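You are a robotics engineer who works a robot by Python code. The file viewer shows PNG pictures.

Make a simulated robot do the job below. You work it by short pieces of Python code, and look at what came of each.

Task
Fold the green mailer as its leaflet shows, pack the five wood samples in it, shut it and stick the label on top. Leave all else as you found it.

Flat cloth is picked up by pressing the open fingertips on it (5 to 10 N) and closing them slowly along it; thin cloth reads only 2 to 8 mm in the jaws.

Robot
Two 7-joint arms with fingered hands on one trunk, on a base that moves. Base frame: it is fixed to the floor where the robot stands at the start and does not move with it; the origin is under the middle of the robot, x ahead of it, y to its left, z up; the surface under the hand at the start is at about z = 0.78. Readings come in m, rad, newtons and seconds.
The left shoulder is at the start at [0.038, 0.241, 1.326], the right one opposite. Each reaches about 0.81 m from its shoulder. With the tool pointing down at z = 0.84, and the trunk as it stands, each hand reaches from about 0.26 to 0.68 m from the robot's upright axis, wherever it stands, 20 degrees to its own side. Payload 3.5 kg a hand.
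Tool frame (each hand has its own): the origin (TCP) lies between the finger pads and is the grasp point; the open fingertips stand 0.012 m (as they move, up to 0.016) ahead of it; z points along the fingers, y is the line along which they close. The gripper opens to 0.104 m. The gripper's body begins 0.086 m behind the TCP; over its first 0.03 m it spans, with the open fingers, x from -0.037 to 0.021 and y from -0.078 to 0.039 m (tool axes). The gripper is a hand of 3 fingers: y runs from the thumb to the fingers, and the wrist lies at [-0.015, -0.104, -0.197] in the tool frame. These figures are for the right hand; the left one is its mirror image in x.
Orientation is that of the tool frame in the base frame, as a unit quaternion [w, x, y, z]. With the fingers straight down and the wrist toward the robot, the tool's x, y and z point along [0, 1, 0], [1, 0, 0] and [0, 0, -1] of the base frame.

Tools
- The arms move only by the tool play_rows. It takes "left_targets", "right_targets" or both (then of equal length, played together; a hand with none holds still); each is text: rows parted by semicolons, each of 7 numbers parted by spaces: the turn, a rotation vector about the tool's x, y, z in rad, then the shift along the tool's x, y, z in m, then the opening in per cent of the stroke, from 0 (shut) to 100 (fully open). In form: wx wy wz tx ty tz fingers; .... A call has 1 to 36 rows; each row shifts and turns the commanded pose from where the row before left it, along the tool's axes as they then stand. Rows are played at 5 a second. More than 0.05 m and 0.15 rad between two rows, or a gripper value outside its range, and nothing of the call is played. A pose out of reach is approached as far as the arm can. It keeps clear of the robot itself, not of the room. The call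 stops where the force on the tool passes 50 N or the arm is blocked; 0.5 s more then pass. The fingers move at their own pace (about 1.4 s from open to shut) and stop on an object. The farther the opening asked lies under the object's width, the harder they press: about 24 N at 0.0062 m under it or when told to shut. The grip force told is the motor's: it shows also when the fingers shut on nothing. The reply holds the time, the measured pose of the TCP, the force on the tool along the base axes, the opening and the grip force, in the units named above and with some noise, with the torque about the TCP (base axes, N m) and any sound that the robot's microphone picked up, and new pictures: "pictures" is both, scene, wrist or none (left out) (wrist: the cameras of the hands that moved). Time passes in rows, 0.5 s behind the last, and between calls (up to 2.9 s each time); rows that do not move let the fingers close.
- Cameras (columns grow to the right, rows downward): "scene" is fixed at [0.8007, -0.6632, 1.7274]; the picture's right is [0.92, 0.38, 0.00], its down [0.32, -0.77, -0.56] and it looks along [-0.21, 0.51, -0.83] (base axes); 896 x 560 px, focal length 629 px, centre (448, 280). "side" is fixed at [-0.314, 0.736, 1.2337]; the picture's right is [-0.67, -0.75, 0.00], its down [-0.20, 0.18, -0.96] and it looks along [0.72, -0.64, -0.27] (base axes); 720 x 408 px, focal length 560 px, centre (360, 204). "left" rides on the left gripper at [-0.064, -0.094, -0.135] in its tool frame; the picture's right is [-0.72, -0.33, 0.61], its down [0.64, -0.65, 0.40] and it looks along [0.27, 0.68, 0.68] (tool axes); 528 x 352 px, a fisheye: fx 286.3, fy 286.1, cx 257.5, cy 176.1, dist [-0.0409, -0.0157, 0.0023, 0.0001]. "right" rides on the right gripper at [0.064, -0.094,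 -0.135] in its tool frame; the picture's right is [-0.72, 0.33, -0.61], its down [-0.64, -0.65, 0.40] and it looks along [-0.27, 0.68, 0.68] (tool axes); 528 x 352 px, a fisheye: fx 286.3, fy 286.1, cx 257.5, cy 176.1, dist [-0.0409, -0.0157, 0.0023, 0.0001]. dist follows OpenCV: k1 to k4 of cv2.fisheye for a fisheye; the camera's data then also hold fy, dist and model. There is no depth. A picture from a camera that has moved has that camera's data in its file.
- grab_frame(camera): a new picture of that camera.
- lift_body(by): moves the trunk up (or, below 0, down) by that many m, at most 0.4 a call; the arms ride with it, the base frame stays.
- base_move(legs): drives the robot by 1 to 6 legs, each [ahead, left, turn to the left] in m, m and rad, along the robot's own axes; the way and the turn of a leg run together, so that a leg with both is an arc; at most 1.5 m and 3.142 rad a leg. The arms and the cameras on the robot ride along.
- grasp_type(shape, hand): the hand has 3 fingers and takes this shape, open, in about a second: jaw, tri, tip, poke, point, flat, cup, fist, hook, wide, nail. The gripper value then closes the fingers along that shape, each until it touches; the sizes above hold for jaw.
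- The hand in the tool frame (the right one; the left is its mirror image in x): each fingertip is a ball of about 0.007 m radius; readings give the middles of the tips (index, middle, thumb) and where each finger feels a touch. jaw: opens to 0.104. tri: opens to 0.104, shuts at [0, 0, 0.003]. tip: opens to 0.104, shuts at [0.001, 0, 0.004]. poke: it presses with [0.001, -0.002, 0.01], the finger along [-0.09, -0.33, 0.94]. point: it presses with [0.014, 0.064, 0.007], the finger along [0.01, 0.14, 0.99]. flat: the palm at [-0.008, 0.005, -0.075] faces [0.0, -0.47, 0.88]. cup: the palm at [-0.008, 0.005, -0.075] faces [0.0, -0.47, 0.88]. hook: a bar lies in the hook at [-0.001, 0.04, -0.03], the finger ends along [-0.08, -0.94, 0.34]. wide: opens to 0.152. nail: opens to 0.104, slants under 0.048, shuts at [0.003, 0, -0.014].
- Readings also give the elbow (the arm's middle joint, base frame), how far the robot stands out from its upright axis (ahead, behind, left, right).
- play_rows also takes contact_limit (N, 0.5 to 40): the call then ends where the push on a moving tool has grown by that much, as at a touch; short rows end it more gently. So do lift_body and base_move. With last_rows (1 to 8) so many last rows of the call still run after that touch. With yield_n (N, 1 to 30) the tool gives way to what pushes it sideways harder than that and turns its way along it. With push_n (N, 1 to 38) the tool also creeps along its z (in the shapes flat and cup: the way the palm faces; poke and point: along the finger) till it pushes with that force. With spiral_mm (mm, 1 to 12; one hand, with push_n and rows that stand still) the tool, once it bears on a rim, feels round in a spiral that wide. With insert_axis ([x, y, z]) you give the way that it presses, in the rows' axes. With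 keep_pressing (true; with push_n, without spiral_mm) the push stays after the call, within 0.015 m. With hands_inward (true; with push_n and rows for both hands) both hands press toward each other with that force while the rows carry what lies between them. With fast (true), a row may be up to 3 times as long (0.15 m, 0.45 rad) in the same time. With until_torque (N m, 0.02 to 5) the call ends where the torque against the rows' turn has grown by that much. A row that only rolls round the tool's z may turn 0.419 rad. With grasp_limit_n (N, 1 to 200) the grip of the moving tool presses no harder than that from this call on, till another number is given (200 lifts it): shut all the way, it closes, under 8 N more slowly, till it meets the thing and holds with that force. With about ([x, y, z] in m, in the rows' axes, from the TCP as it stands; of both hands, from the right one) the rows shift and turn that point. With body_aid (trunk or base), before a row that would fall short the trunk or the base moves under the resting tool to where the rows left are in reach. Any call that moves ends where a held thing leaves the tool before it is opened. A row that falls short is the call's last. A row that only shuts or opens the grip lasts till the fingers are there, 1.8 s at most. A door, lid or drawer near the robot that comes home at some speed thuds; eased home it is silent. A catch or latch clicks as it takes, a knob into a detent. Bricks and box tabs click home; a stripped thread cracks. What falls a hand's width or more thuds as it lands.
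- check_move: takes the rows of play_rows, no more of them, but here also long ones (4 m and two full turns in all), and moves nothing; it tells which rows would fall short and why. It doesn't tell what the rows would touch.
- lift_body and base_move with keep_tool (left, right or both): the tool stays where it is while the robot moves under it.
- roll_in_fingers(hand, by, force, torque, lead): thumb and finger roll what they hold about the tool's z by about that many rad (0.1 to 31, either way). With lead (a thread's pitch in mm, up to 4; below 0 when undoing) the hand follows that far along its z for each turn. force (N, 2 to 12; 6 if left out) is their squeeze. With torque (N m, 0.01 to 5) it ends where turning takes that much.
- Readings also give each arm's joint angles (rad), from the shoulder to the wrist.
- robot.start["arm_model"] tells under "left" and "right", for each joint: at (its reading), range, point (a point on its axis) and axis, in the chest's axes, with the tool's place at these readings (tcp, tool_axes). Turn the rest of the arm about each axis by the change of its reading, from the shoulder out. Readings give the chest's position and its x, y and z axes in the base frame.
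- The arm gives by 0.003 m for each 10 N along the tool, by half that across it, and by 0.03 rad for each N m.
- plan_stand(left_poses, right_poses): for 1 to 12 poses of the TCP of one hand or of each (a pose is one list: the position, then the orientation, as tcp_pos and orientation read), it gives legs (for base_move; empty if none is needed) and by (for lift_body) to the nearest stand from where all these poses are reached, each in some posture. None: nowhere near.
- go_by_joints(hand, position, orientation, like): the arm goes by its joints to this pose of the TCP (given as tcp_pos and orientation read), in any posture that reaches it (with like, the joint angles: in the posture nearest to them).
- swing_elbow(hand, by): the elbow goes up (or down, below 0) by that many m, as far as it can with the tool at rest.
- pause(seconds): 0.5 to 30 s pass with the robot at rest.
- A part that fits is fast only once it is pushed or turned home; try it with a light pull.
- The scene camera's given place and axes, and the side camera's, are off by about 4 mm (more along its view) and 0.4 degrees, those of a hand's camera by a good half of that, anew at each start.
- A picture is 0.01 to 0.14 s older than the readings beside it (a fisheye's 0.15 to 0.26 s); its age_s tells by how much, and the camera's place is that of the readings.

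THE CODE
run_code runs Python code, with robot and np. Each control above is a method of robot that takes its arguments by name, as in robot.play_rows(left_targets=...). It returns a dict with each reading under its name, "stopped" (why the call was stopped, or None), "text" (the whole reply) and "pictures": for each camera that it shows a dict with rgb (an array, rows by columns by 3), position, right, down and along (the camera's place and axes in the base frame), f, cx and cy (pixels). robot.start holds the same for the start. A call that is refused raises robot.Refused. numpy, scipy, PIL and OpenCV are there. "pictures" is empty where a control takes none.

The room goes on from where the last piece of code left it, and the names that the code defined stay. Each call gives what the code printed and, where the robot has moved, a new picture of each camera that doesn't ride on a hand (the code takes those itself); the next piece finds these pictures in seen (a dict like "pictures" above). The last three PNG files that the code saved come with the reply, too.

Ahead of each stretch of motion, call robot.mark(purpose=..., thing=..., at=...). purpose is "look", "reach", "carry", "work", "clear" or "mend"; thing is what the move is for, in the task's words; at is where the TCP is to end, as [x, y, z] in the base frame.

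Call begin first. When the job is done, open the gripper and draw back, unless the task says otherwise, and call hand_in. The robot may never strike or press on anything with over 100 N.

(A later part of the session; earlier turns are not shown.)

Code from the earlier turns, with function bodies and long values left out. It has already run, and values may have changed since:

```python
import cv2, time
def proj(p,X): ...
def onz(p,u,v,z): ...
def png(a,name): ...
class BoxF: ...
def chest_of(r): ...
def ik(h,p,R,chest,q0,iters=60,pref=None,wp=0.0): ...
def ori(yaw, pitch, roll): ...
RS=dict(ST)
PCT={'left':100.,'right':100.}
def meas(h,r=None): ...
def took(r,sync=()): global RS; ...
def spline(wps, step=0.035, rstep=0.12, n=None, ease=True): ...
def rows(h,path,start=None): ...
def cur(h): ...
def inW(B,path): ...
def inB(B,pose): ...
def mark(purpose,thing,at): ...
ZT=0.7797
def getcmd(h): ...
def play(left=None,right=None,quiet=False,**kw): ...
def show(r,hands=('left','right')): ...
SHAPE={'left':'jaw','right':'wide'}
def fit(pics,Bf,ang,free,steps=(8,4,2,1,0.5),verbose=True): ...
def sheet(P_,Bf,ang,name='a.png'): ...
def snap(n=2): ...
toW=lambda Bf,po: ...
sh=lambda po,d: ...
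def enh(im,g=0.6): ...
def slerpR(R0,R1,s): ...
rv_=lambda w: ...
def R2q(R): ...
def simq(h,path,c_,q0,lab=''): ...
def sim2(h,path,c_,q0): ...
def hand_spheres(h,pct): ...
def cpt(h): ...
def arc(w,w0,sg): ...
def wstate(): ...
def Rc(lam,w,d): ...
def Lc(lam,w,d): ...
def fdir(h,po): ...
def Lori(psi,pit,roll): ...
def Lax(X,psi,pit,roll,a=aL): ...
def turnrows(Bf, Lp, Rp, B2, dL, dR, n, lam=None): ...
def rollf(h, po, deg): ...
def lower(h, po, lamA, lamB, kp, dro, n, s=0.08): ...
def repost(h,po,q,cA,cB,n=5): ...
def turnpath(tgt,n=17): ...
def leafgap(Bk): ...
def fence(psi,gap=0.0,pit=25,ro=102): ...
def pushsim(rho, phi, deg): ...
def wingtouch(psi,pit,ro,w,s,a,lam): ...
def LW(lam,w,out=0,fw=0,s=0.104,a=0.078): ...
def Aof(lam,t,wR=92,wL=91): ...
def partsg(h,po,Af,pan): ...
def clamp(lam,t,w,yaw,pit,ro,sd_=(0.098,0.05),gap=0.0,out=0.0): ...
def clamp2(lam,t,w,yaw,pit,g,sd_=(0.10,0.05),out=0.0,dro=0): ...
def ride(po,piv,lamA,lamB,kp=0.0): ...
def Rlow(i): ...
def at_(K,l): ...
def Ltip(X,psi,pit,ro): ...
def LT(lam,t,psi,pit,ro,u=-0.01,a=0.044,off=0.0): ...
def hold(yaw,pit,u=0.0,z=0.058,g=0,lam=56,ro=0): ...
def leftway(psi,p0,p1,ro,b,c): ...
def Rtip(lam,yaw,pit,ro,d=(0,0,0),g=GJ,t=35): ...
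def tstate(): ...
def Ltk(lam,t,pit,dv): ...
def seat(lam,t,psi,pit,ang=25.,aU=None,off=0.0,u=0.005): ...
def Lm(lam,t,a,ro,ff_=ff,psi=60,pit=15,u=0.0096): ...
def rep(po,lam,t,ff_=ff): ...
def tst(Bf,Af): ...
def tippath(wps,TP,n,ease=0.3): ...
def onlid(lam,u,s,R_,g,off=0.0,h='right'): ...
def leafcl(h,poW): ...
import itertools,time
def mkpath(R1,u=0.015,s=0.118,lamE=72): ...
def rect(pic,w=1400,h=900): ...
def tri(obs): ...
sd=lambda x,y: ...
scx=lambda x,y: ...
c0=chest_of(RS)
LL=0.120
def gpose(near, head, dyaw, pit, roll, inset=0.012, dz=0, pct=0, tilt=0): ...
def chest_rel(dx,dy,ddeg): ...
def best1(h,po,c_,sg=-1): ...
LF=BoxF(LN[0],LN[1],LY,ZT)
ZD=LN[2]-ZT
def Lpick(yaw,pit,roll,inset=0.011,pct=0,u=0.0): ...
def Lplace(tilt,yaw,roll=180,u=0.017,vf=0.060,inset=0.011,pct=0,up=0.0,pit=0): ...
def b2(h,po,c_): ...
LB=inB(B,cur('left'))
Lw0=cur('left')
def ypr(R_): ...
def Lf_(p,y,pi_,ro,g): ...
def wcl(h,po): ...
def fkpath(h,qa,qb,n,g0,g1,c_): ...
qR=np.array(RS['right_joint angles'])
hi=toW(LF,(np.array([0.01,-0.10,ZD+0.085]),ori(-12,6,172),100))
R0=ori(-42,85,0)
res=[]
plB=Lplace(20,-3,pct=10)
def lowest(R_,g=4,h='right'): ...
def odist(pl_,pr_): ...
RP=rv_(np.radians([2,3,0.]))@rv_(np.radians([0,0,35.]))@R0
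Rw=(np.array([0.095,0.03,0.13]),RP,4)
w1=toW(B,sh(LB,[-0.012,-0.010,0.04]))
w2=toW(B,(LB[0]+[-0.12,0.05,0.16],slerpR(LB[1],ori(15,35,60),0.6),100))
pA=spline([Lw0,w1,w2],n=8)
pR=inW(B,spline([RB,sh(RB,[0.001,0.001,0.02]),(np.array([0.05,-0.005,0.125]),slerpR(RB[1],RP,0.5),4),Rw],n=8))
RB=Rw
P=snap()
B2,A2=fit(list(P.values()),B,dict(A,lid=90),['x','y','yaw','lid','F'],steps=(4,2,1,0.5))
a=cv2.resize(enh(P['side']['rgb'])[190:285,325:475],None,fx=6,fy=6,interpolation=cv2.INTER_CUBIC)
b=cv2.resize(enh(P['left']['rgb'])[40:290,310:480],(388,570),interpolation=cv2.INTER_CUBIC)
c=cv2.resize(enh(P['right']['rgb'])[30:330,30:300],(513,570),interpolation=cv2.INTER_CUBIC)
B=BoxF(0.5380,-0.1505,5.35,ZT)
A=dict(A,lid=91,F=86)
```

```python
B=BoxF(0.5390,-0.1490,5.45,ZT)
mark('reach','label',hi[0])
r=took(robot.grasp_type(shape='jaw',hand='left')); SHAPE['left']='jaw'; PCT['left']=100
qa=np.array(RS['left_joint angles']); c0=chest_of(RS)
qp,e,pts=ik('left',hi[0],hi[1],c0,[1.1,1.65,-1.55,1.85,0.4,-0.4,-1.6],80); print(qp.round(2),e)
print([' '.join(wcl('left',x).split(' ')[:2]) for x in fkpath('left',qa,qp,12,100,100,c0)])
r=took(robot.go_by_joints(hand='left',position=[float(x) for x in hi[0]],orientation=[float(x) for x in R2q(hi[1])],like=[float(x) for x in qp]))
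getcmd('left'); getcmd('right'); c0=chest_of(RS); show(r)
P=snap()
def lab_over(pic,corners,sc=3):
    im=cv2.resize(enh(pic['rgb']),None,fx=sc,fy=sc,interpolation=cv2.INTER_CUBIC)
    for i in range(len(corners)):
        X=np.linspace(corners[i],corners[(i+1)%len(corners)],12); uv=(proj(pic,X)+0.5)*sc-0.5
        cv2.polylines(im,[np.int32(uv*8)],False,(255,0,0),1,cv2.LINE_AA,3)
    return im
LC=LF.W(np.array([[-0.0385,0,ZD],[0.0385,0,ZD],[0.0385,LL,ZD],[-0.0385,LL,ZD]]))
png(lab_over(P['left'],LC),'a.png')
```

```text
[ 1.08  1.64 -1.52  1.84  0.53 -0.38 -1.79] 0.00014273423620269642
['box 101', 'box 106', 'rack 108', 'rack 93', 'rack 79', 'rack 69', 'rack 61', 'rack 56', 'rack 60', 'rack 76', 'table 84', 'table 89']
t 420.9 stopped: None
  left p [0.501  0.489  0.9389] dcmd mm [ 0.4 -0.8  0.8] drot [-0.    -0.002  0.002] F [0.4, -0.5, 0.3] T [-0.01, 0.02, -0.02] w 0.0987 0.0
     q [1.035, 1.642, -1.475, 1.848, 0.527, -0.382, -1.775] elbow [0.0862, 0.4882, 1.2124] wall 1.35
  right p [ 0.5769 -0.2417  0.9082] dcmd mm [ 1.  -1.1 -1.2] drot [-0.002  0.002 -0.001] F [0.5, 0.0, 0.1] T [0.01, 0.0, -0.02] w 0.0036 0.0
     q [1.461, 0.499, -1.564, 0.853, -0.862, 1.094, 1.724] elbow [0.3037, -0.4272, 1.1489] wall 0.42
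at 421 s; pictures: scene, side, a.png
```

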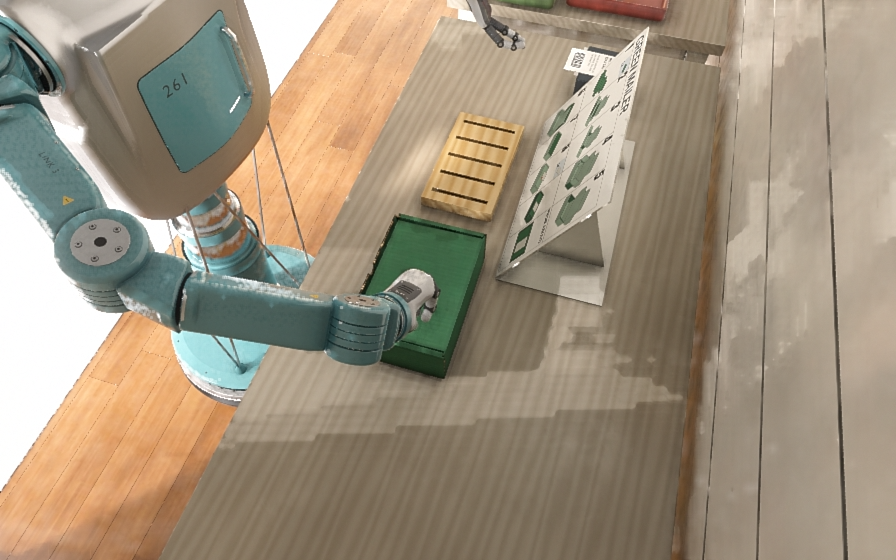

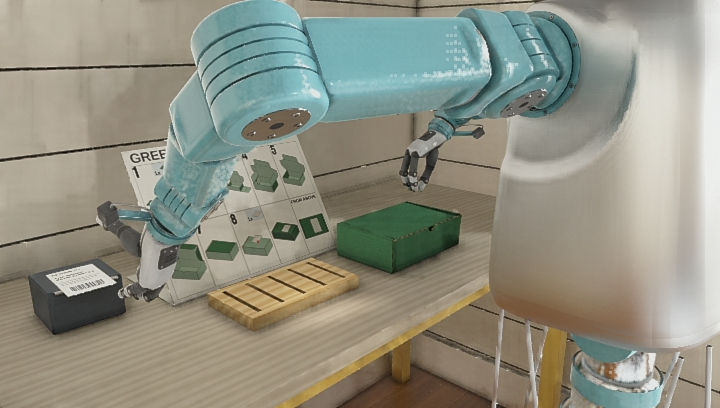

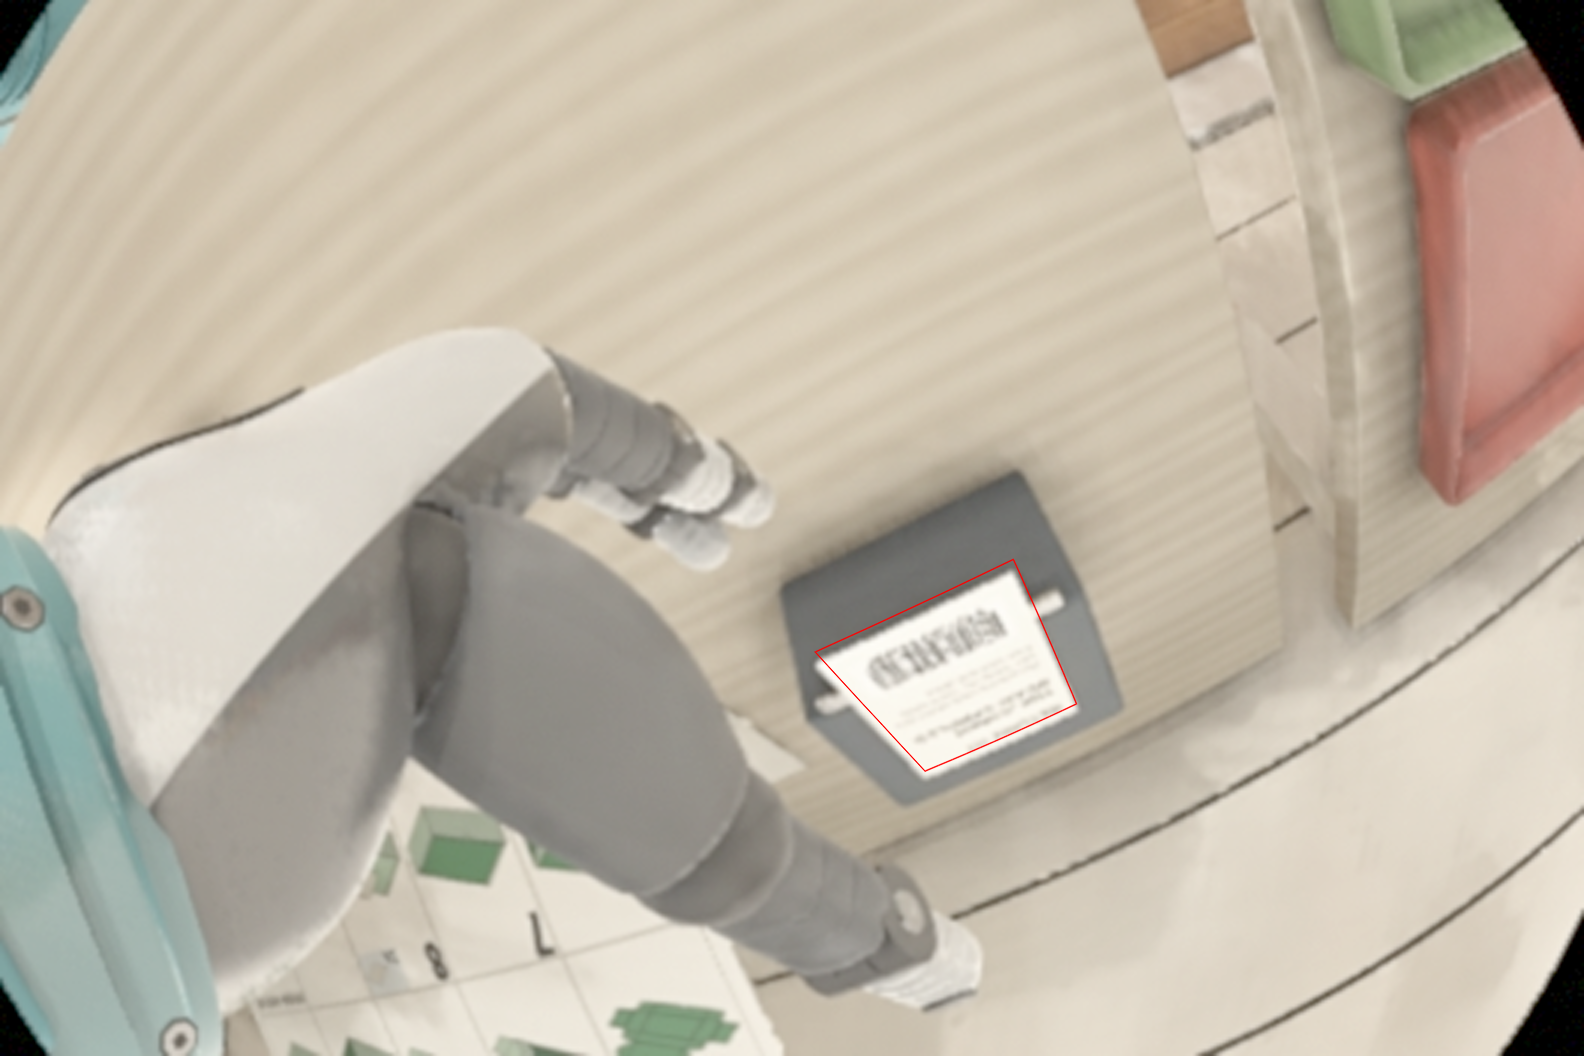

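```python
Phi=P; lf=lambda x,y:((x+0.5)/3-0.5,(y+0.5)/3-0.5)
nl=tri([(P['side'],*sd(375,402)),(P['scene'],*scx(1066,125)),(P['left'],*lf(1013,570))]); nr=tri([(P['side'],*sd(718,298)),(P['scene'],*scx(1003,270)),(P['left'],*lf(815,662))])
fl_=tri([(P['side'],*sd(215,243)),(P['left'],*lf(1078,706))]); fr_=tri([(P['side'],*sd(545,166)),(P['left'],*lf(925,778))])
for x in (nl,nr,fl_,fr_): print(x)
for z in (0.8535,0.856): print(z,[onz(P['left'],*lf(*x),z).round(4) for x in [(1013,570),(815,662),(925,778),(1078,706),(1062,600),(815,707)]])
YP=-3
pre=toW(LF,(np.array([0.001,-0.022,ZD+0.001]),ori(YP-1,0,180),26)); m_=toW(LF,(np.array([0.005,-0.06,ZD+0.022]),ori(YP-6,2,178),42))
pth=spline([cur('left'),m_,pre],step=0.025); qb=simq('left',pth,c0,RS['left_joint angles'],'B'); print([' '.join(wcl('left',x).split(' ')[:2]) for x in pth])
mark('reach','label',pre[0])
r=play(left=pth,grasp_limit_n=12)
P=snap()
png(lab_over(P['left'],LC),'a.png')
im=lab_over(P['side'],LC,7)[7*225:7*345,7*15:7*175]; png(im,'b.png')
p,R_=meas('left'); print([ (p+R_@np.array(x)).round(4) for x in RS['left_fingertips']])
```

```text
(array([0.6007, 0.5397, 0.8539]), [array([ 0.3, -1.3]), array([ 0.5, -0.1]), array([-0.5, -2.4])])
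(array([0.6025, 0.4628, 0.8554]), [array([ 0.3, -0.7]), array([ 0.3, -0.1]), array([-0.1, -1.4])])
(array([0.7219, 0.5442, 0.8537]), [array([-0.1, -0.1]), array([-0.1, -0.1])])
(array([0.7437, 0.4612, 0.8458]), [array([-0.4, -0.2]), array([-0.5, -0.1])])
0.8535 [array([0.6054, 0.5393, 0.8535]), array([0.6075, 0.4611, 0.8535]), array([0.7292, 0.4646, 0.8535]), array([0.7229, 0.5443, 0.8535]), array([0.6357, 0.5523, 0.8535]), array([0.6348, 0.4488, 0.8535])]
0.856 [array([0.6021, 0.5392, 0.856 ]), array([0.6041, 0.4621, 0.856 ]), array([0.7241, 0.4656, 0.856 ]), array([0.7179, 0.5442, 0.856 ]), array([0.632, 0.552, 0.856]), array([0.6311, 0.45  , 0.856 ])]
   B n 8 err 0.000 marg 0.69 body 0.31 wall 1.31 dq 0.11 |q6| 0.15 [ 0.91  1.26 -1.45  1.29 -0.13 -0.15 -1.38] elb z 1.13
['table 82', 'table 73', 'table 62', 'table 50', 'table 39', 'table 30', 'table 23', 'table 18']
t 423.0 stopped: None
  left p [0.5787 0.5007 0.8564] dcmd mm [0.1 0.1 1.9] drot [-0.     0.002  0.   ] F [0.2, -0.1, 0.7] T [-0.02, 0.02, 0.0] w 0.03 0.0
     q [0.906, 1.264, -1.447, 1.299, -0.115, -0.152, -1.401] elbow [0.1646, 0.4586, 1.1333] wall 1.31
  right p [ 0.5768 -0.2416  0.9084] dcmd mm [ 0.9 -1.  -1. ] drot [-0.002  0.002 -0.001] F [0.1, -0.2, -0.1] T [0.04, 0.0, -0.01] w 0.0036 0.0
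     q [1.461, 0.499, -1.564, 0.853, -0.862, 1.094, 1.724] elbow [0.3037, -0.4272, 1.1489] wall 0.42
[array([0.5823, 0.5071, 0.8387]), array([0.5816, 0.4899, 0.8364]), array([0.5814, 0.5009, 0.8794])]
at 423 s; pictures: scene, side, a.png, b.png
```

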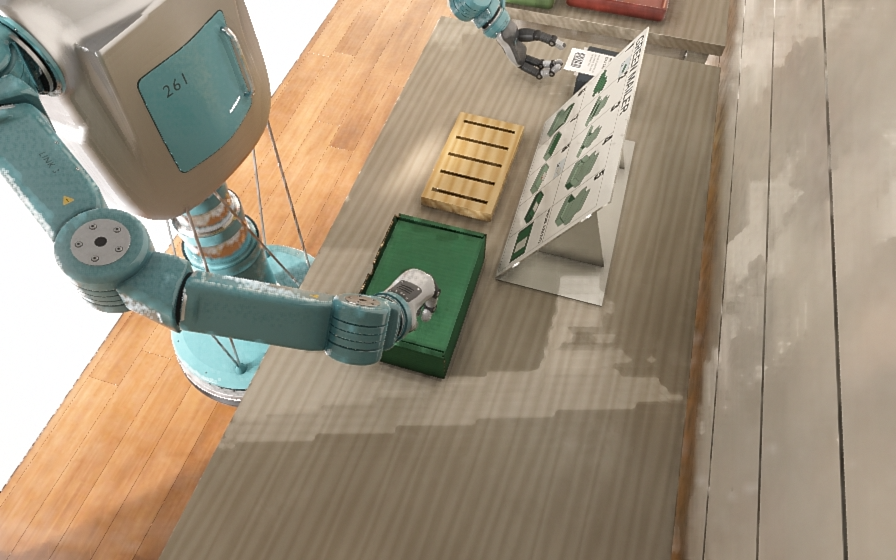

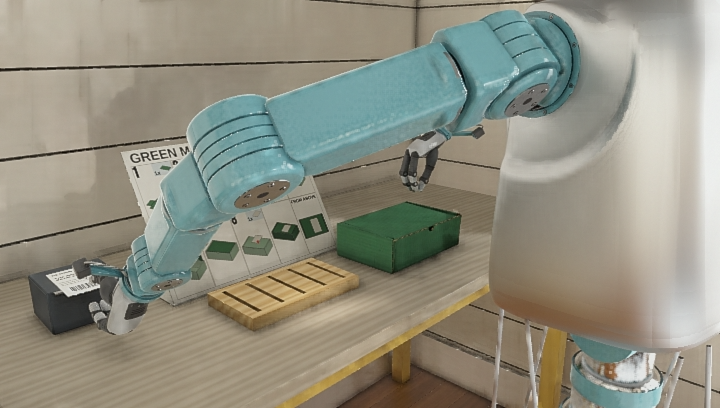

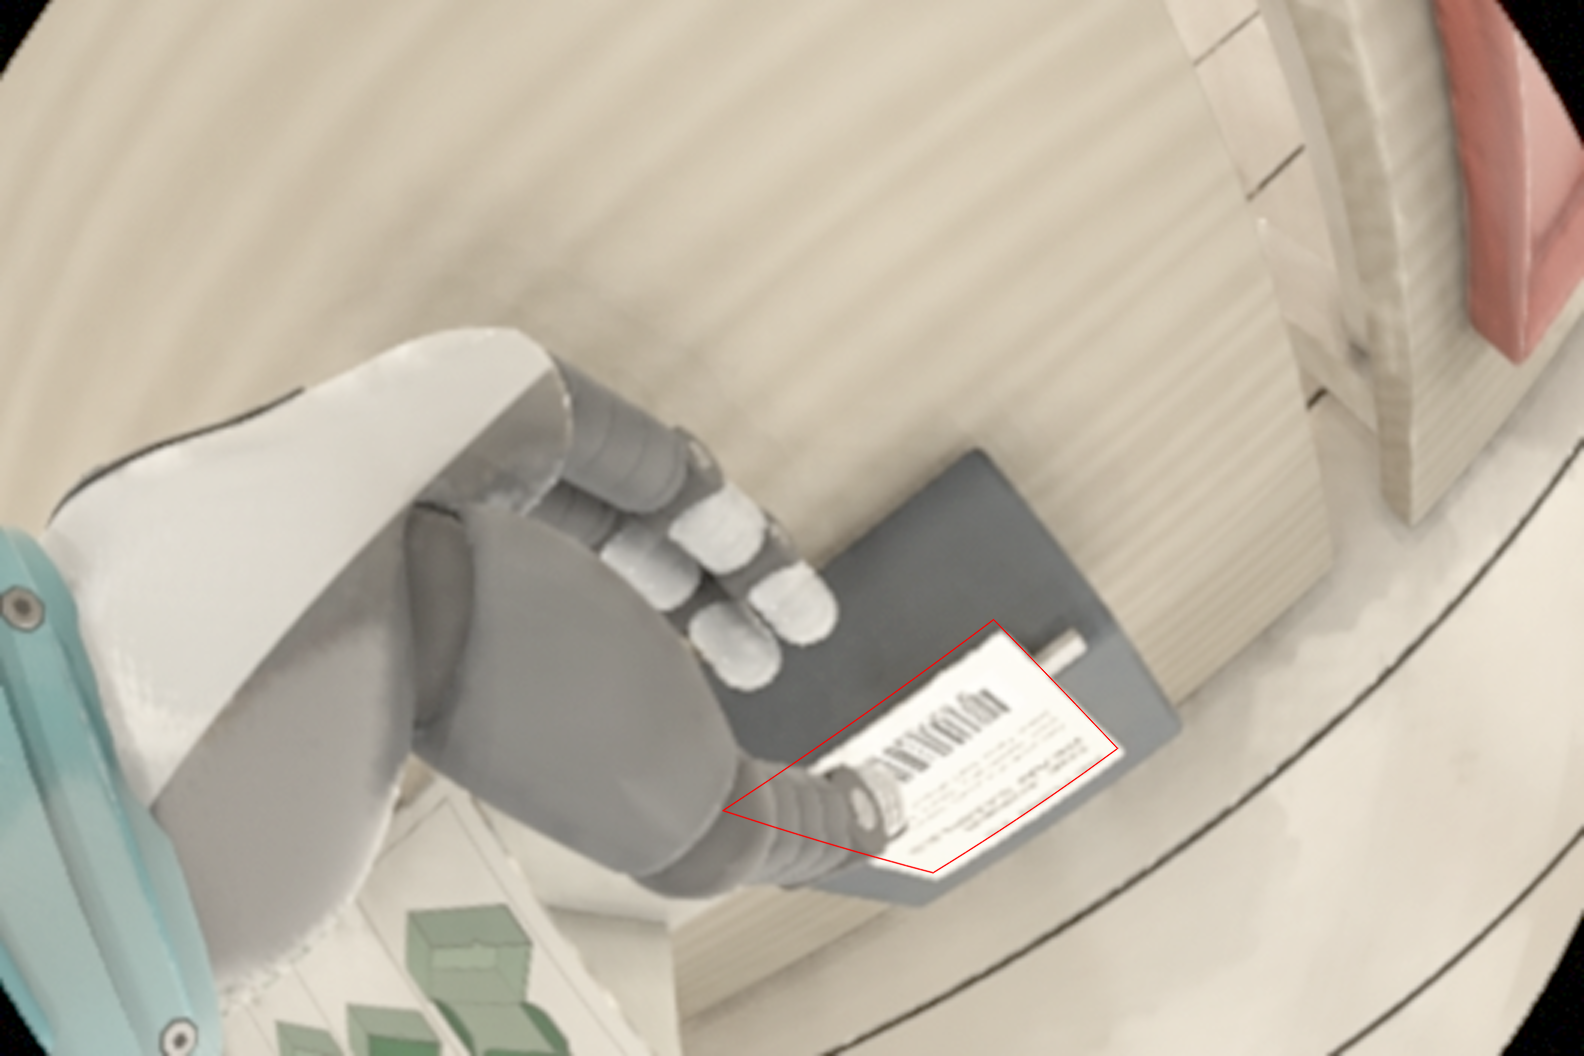

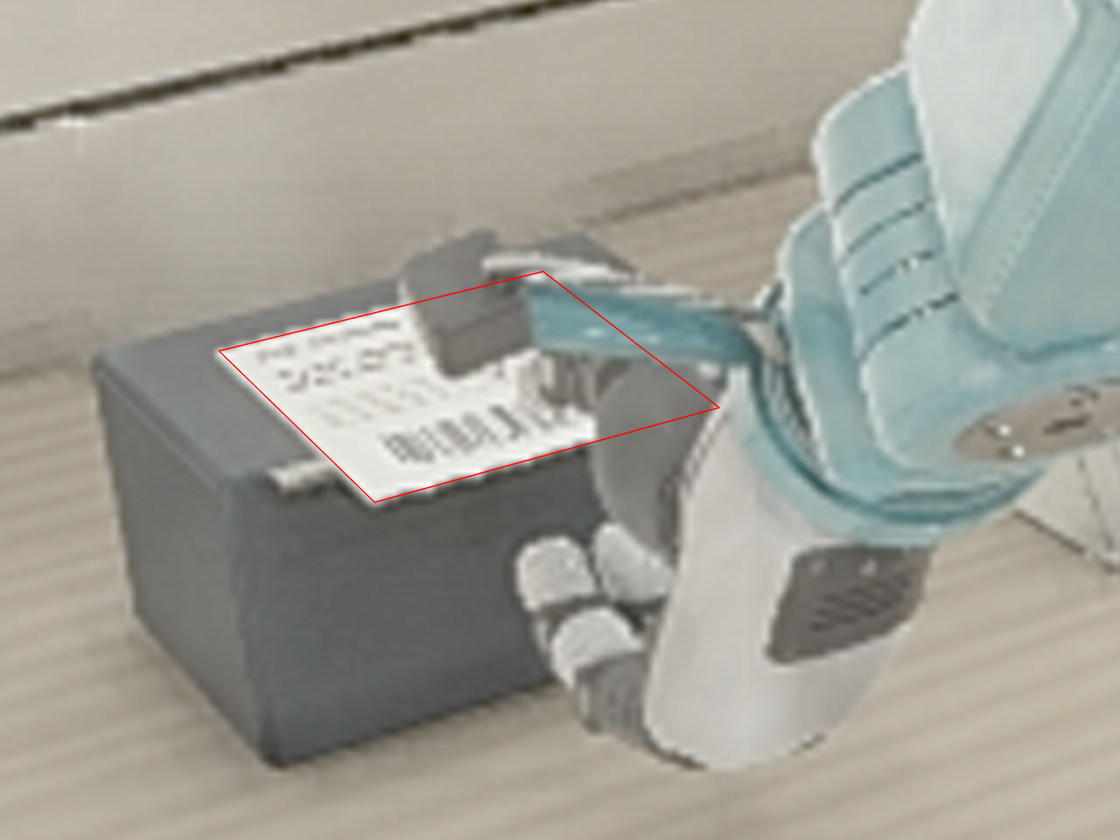

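```python
x1=tri([(Phi['left'],*lf(1013,570)),(P['left'],*lf(1000,630))]); x2=tri([(Phi['left'],*lf(1078,706)),(P['left'],*lf(1123,750))]); x3=tri([(Phi['left'],*lf(1062,600)),(P['left'],*lf(1080,638))])
print(x1,x2,x3)
print([((proj(P['left'],p+R_@np.array(x))+0.5)*3-0.5).round(0) for x in RS['left_fingertips']])
print(tri([(Phi['left'],*lf(1013,570)),(P['left'],*lf(1000,630)),(P['scene'],*scx(1066,125))]))
for z in (0.8535,0.855): print(z,onz(P['left'],*lf(1000,630),z).round(4),onz(P['left'],*lf(812,768),z).round(4))
```

```text
(array([0.609 , 0.5397, 0.8511]), [array([0.4, 0.1]), array([-0.5,  0. ])]) (array([0.7203, 0.5447, 0.855 ]), [array([ 0.4, -0. ]), array([-0.4,  0.1])]) (array([0.6469, 0.5535, 0.8462]), [array([ 0.4, -0. ]), array([-0.5,  0.1])])
[array([803., 631.]), array([736., 666.]), array([850., 804.])]
(array([0.6008, 0.5394, 0.8556]), [array([-0.3, -1. ]), array([-1.8,  0.6]), array([ 0.6, -0.6])])
0.8535 [0.6052 0.5403 0.8535] [0.6079 0.4864 0.8535]
0.855 [0.6025 0.5404 0.855 ] [0.6052 0.4874 0.855 ]
at 423 s; pictures: none, as the robot has not moved
```

```python
LF=BoxF(0.6040,0.5012,2.0,ZT); ZD=0.8527-ZT
pk=toW(LF,Lpick(-2.5,0,180,inset=0.0108,pct=16))
pth=spline([cur('left'),pk],n=4); pth=pth+[pk[:2]+(0,)]*3
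simq('left',pth,c0,RS['left_joint angles'],'in')
mark('reach','label',pk[0])
r=play(left=pth,grasp_limit_n=12)
P=snap()
LC=LF.W(np.array([[-0.0385,0,ZD],[0.0385,0,ZD],[0.0385,LL,ZD],[-0.0385,LL,ZD]]))
png(lab_over(P['left'],LC),'a.png')
im=cv2.resize(enh(P['side']['rgb'])[225:345,15:175],None,fx=7,fy=7,interpolation=cv2.INTER_CUBIC); png(im,'b.png')
p,R_=meas('left'); print([ (p+R_@np.array(x)).round(4) for x in RS['left_fingertips']])
```

```text
in n 7 err 0.000 marg 0.99 body 0.30 wall 1.30 dq 0.05 |q6| 0.07 [ 1.04  1.16 -1.58  1.12 -0.04 -0.07 -1.44] elb z 1.13
t 425.6 stopped: None
  left p [0.613  0.5003 0.8537] dcmd mm [ 2.2 -1.   1. ] drot [-0.002 -0.     0.001] F [2.4, 0.3, 1.9] T [-0.03, -0.03, -0.03] w 0.0001 11.8
     q [1.056, 1.161, -1.59, 1.127, -0.035, -0.07, -1.447] elbow [0.1966, 0.4426, 1.1266] wall 1.30
  right p [ 0.5769 -0.2416  0.9082] dcmd mm [ 1.  -1.  -1.2] drot [-0.002  0.004 -0.   ] F [0.2, 0.3, 0.0] T [-0.01, -0.04, -0.01] w 0.0036 0.0
     q [1.461, 0.499, -1.564, 0.853, -0.862, 1.094, 1.724] elbow [0.3037, -0.4272, 1.1489] wall 0.42
  * left_mean force : [1.01, 0.43, 1.1]
  * left_touch : [[-0.0067, -0.0004, 0.0043], [0.0111, -0.0008, 0.0018], [0.0006, -0.0021, 0.0029]]
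     rel [array([-0.8, -4.6, -0.6]), array([ 0. , -4.2,  0.3]), array([0. , 5.2, 0.9])]
  * right_mean force : [-0.1, 0.19, -0.12]
[array([0.6174, 0.5066, 0.8495]), array([0.6154, 0.4893, 0.8503]), array([0.615 , 0.4999, 0.861 ])]
at 426 s; pictures: scene, side, a.png, b.png
```

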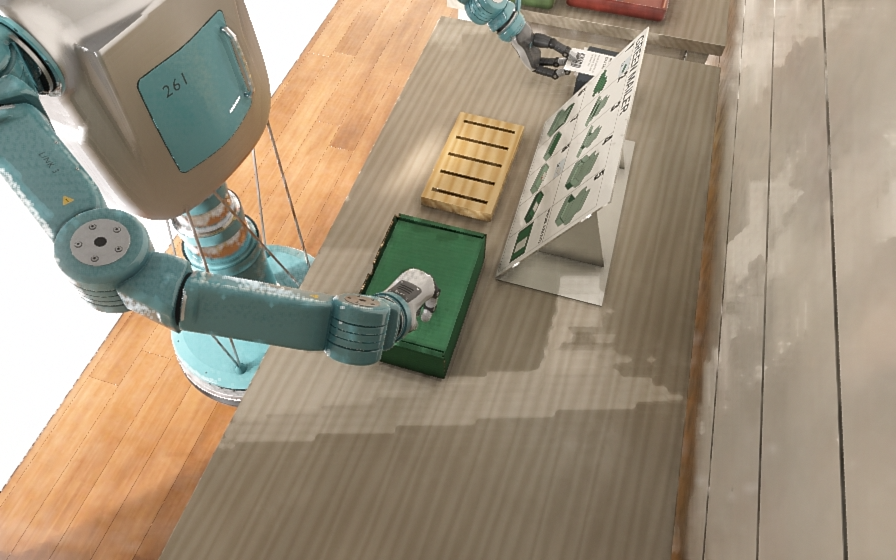

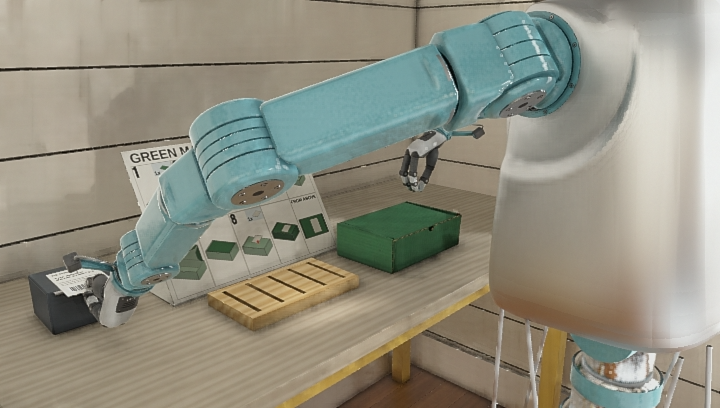

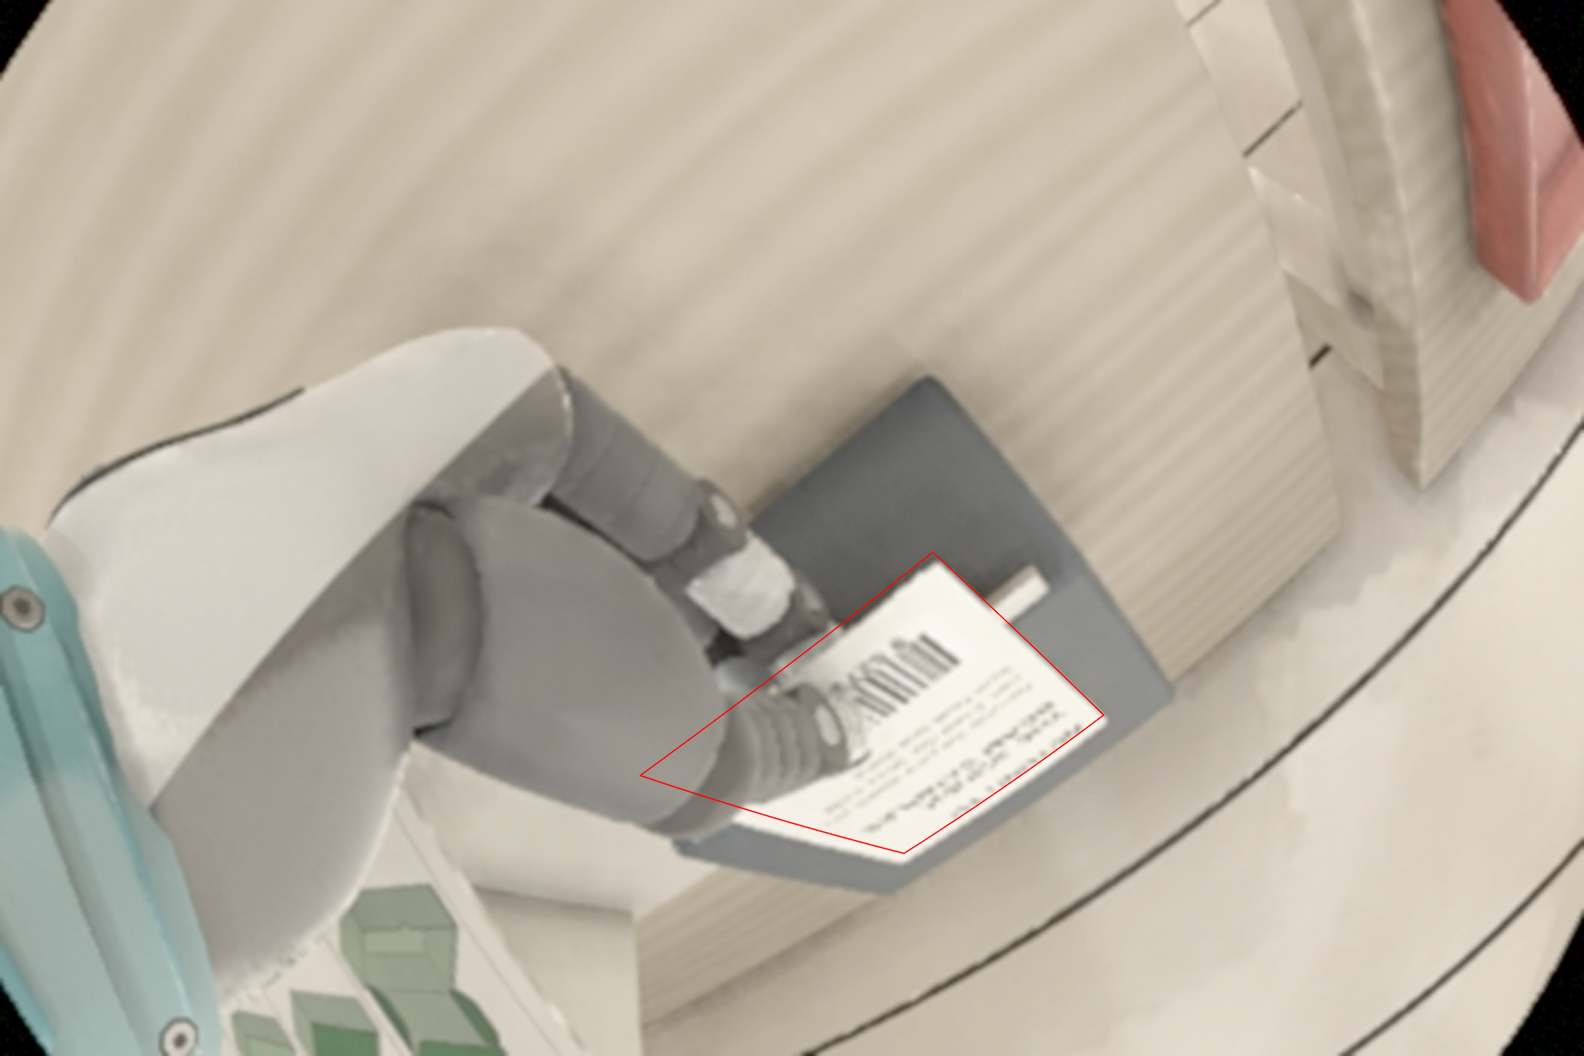

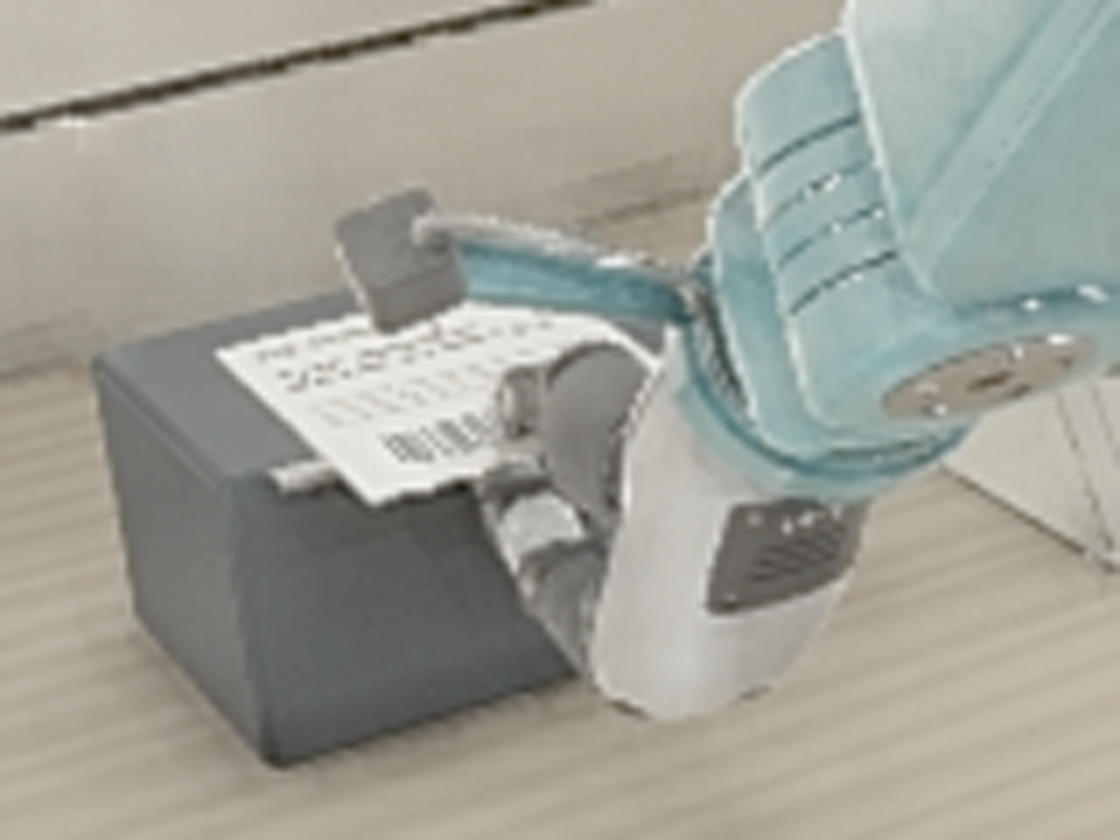

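```python
Pg=P; Tg=meas('left')
L0=inB(LF,cur('left'))
pb=[sh(L0,[0,-0.006,0.0015]),sh(L0,[0,-0.014,0.004]),sh(L0,[0,-0.022,0.008])]
mark('carry','label',toW(LF,pb[-1])[0])
r=play(left=inW(LF,pb),contact_limit=8); PCT['left']=0
P=snap()
png(cv2.resize(enh(P['left']['rgb']),None,fx=3,fy=3,interpolation=cv2.INTER_CUBIC),'a.png')
im=cv2.resize(enh(P['side']['rgb'])[225:345,15:175],None,fx=7,fy=7,interpolation=cv2.INTER_CUBIC); png(im,'b.png')
```

```text
t 426.6 stopped: stopped in row 2 (left hand): the force on the tool changed by as much as was asked; the commanded pose now lies on the row's line, as far along as the tool got
  left p [0.6109 0.5    0.8536] dcmd mm [ 0.8 -1.   0.5] drot [-0.003  0.001 -0.001] F [0.8, 0.0, -0.2] T [0.02, 0.0, 0.0] w 0.0001 12.1
     q [1.052, 1.168, -1.588, 1.138, -0.037, -0.073, -1.445] elbow [0.1963, 0.446, 1.1265] wall 1.30
  right p [ 0.5766 -0.2416  0.9084] dcmd mm [ 0.7 -1.  -1. ] drot [-0.002  0.002 -0.001] F [0.4, 0.9, -0.2] T [-0.02, -0.03, 0.01] w 0.0036 0.1
     q [1.461, 0.499, -1.564, 0.853, -0.862, 1.094, 1.724] elbow [0.3037, -0.4272, 1.1489] wall 0.42
  * left_touch : [[-0.0074, -0.0011, 0.0027], [0.0112, 0.0002, 0.0016], [-0.0007, -0.0014, 0.0035]]
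     rel [array([-0.2, -4.8, -1.4]), array([-0.2, -4.8, -1.6]), array([-1.3,  5.9,  1.5])]
at 427 s; pictures: scene, side, a.png, b.png
```

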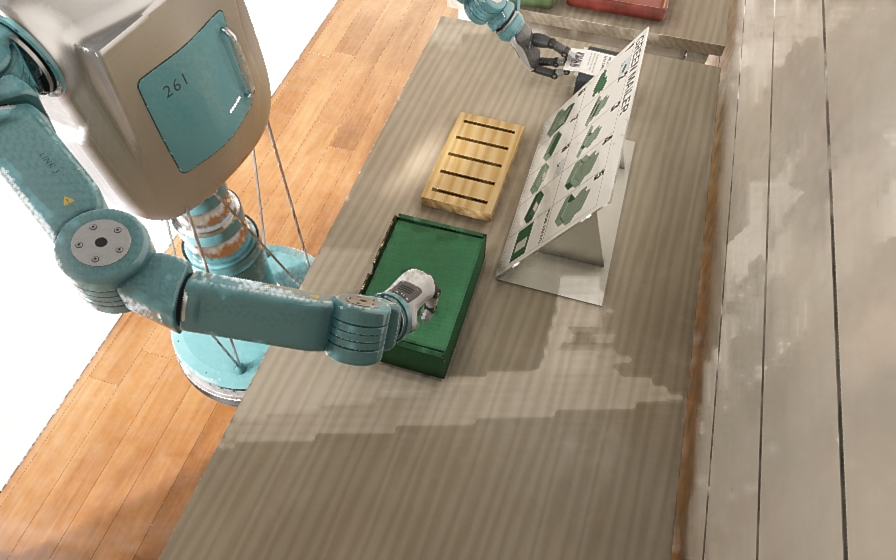

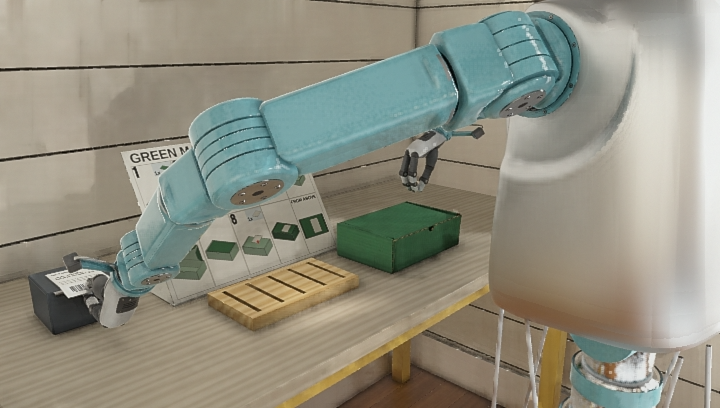

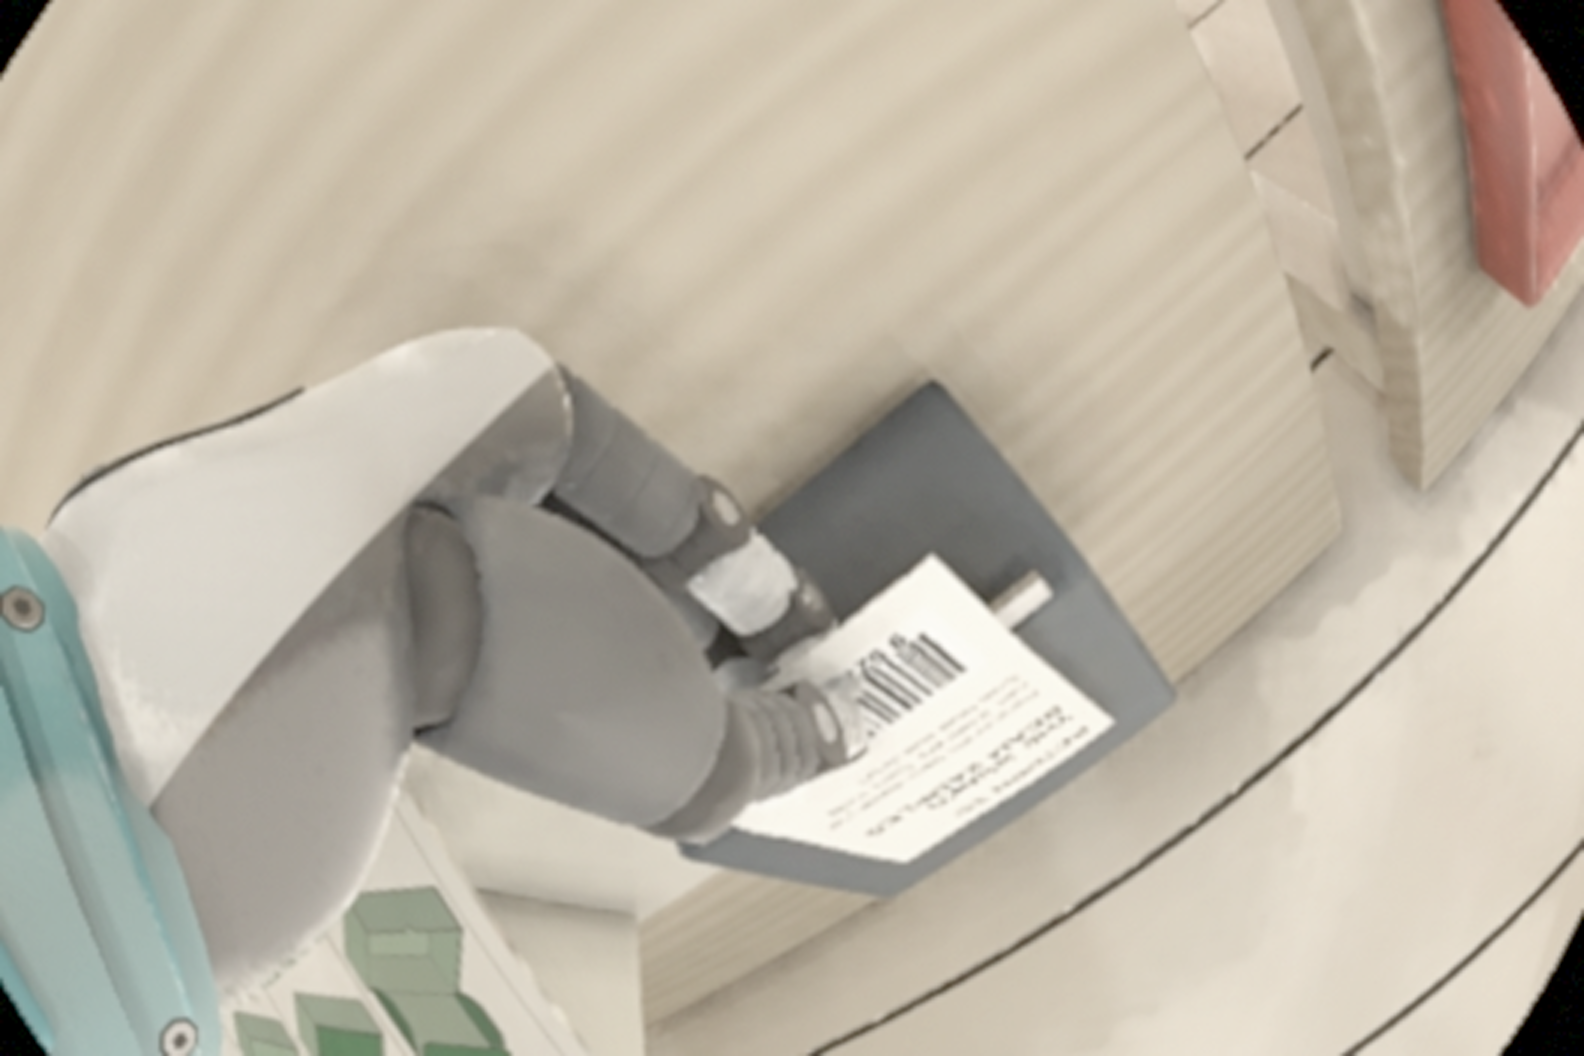

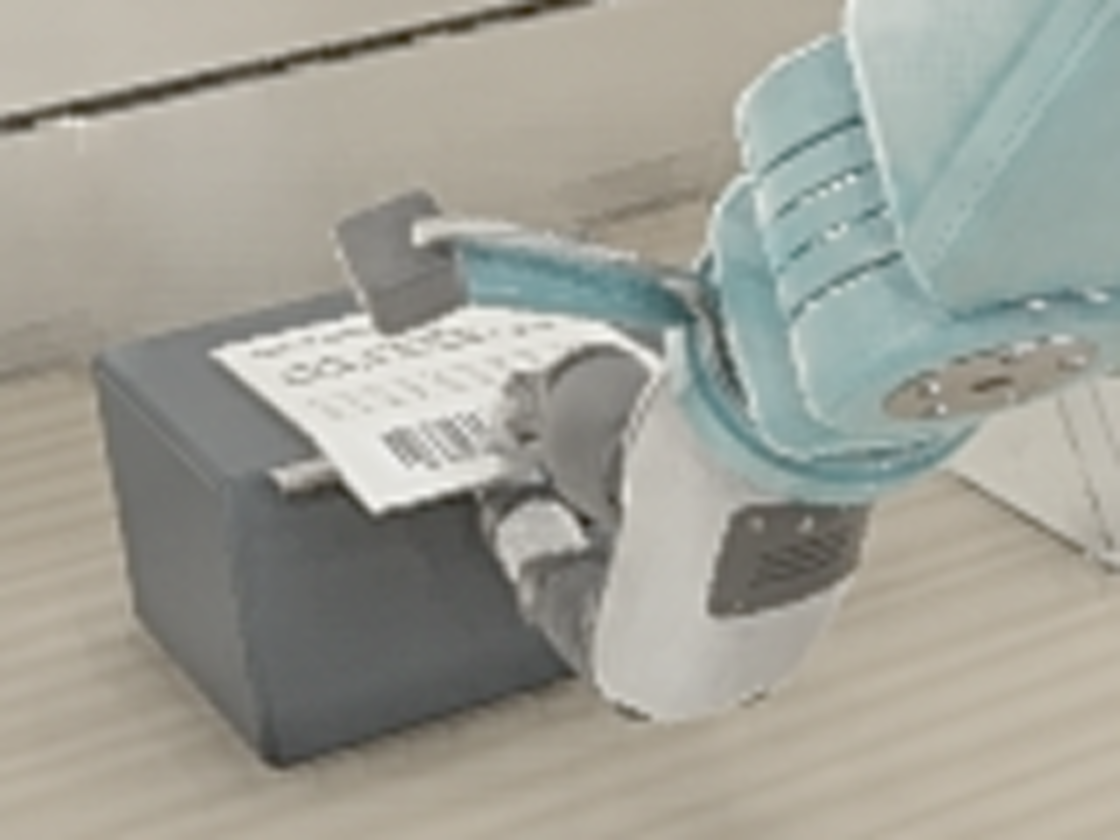

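```python
L0=inB(LF,cur('left'))
pb=[sh(L0,[0,-0.005,0.003]),sh(L0,[0,-0.011,0.008]),sh(L0,[0,-0.017,0.014]),sh(L0,[0,-0.023,0.021])]
mark('carry','label',toW(LF,pb[-1])[0])
r=play(left=inW(LF,pb),contact_limit=8); PCT['left']=0
P=snap()
png(cv2.resize(enh(P['left']['rgb']),None,fx=3,fy=3,interpolation=cv2.INTER_CUBIC),'a.png')
im=cv2.resize(enh(P['side']['rgb'])[225:345,15:175],None,fx=7,fy=7,interpolation=cv2.INTER_CUBIC); im2=cv2.resize(enh(P['scene']['rgb'])[10:130,520:640],(840,840),interpolation=cv2.INTER_CUBIC); png(np.concatenate([im,im2],1),'b.png')
```

```text
t 429.1 stopped: None
  left p [0.587  0.4997 0.8742] dcmd mm [-0.1 -0.5  0.1] drot [-0.002  0.002 -0.   ] F [0.2, 0.7, 0.2] T [-0.02, 0.02, -0.02] w 0.0001 12.0
     q [1.089, 1.286, -1.625, 1.318, -0.014, -0.134, -1.459] elbow [0.1713, 0.4625, 1.1509] wall 1.32
  right p [ 0.5769 -0.2415  0.9082] dcmd mm [ 1.  -0.9 -1.2] drot [-0.002  0.002 -0.001] F [0.2, 0.9, -0.6] T [-0.02, 0.02, 0.01] w 0.0036 0.0
     q [1.461, 0.499, -1.564, 0.853, -0.862, 1.094, 1.724] elbow [0.3037, -0.4272, 1.1489] wall 0.42
  * left_touch : [[-0.007, -0.0005, 0.0024], [0.0118, 0.0009, 0.002], [-0.0008, -0.0015, 0.003]]
     rel [array([ 0.2, -4.2, -1.7]), array([ 1.9, -3.3,  0.3]), array([0.3, 5.5, 0.3])]
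at 429 s; pictures: scene, side, a.png, b.png
```

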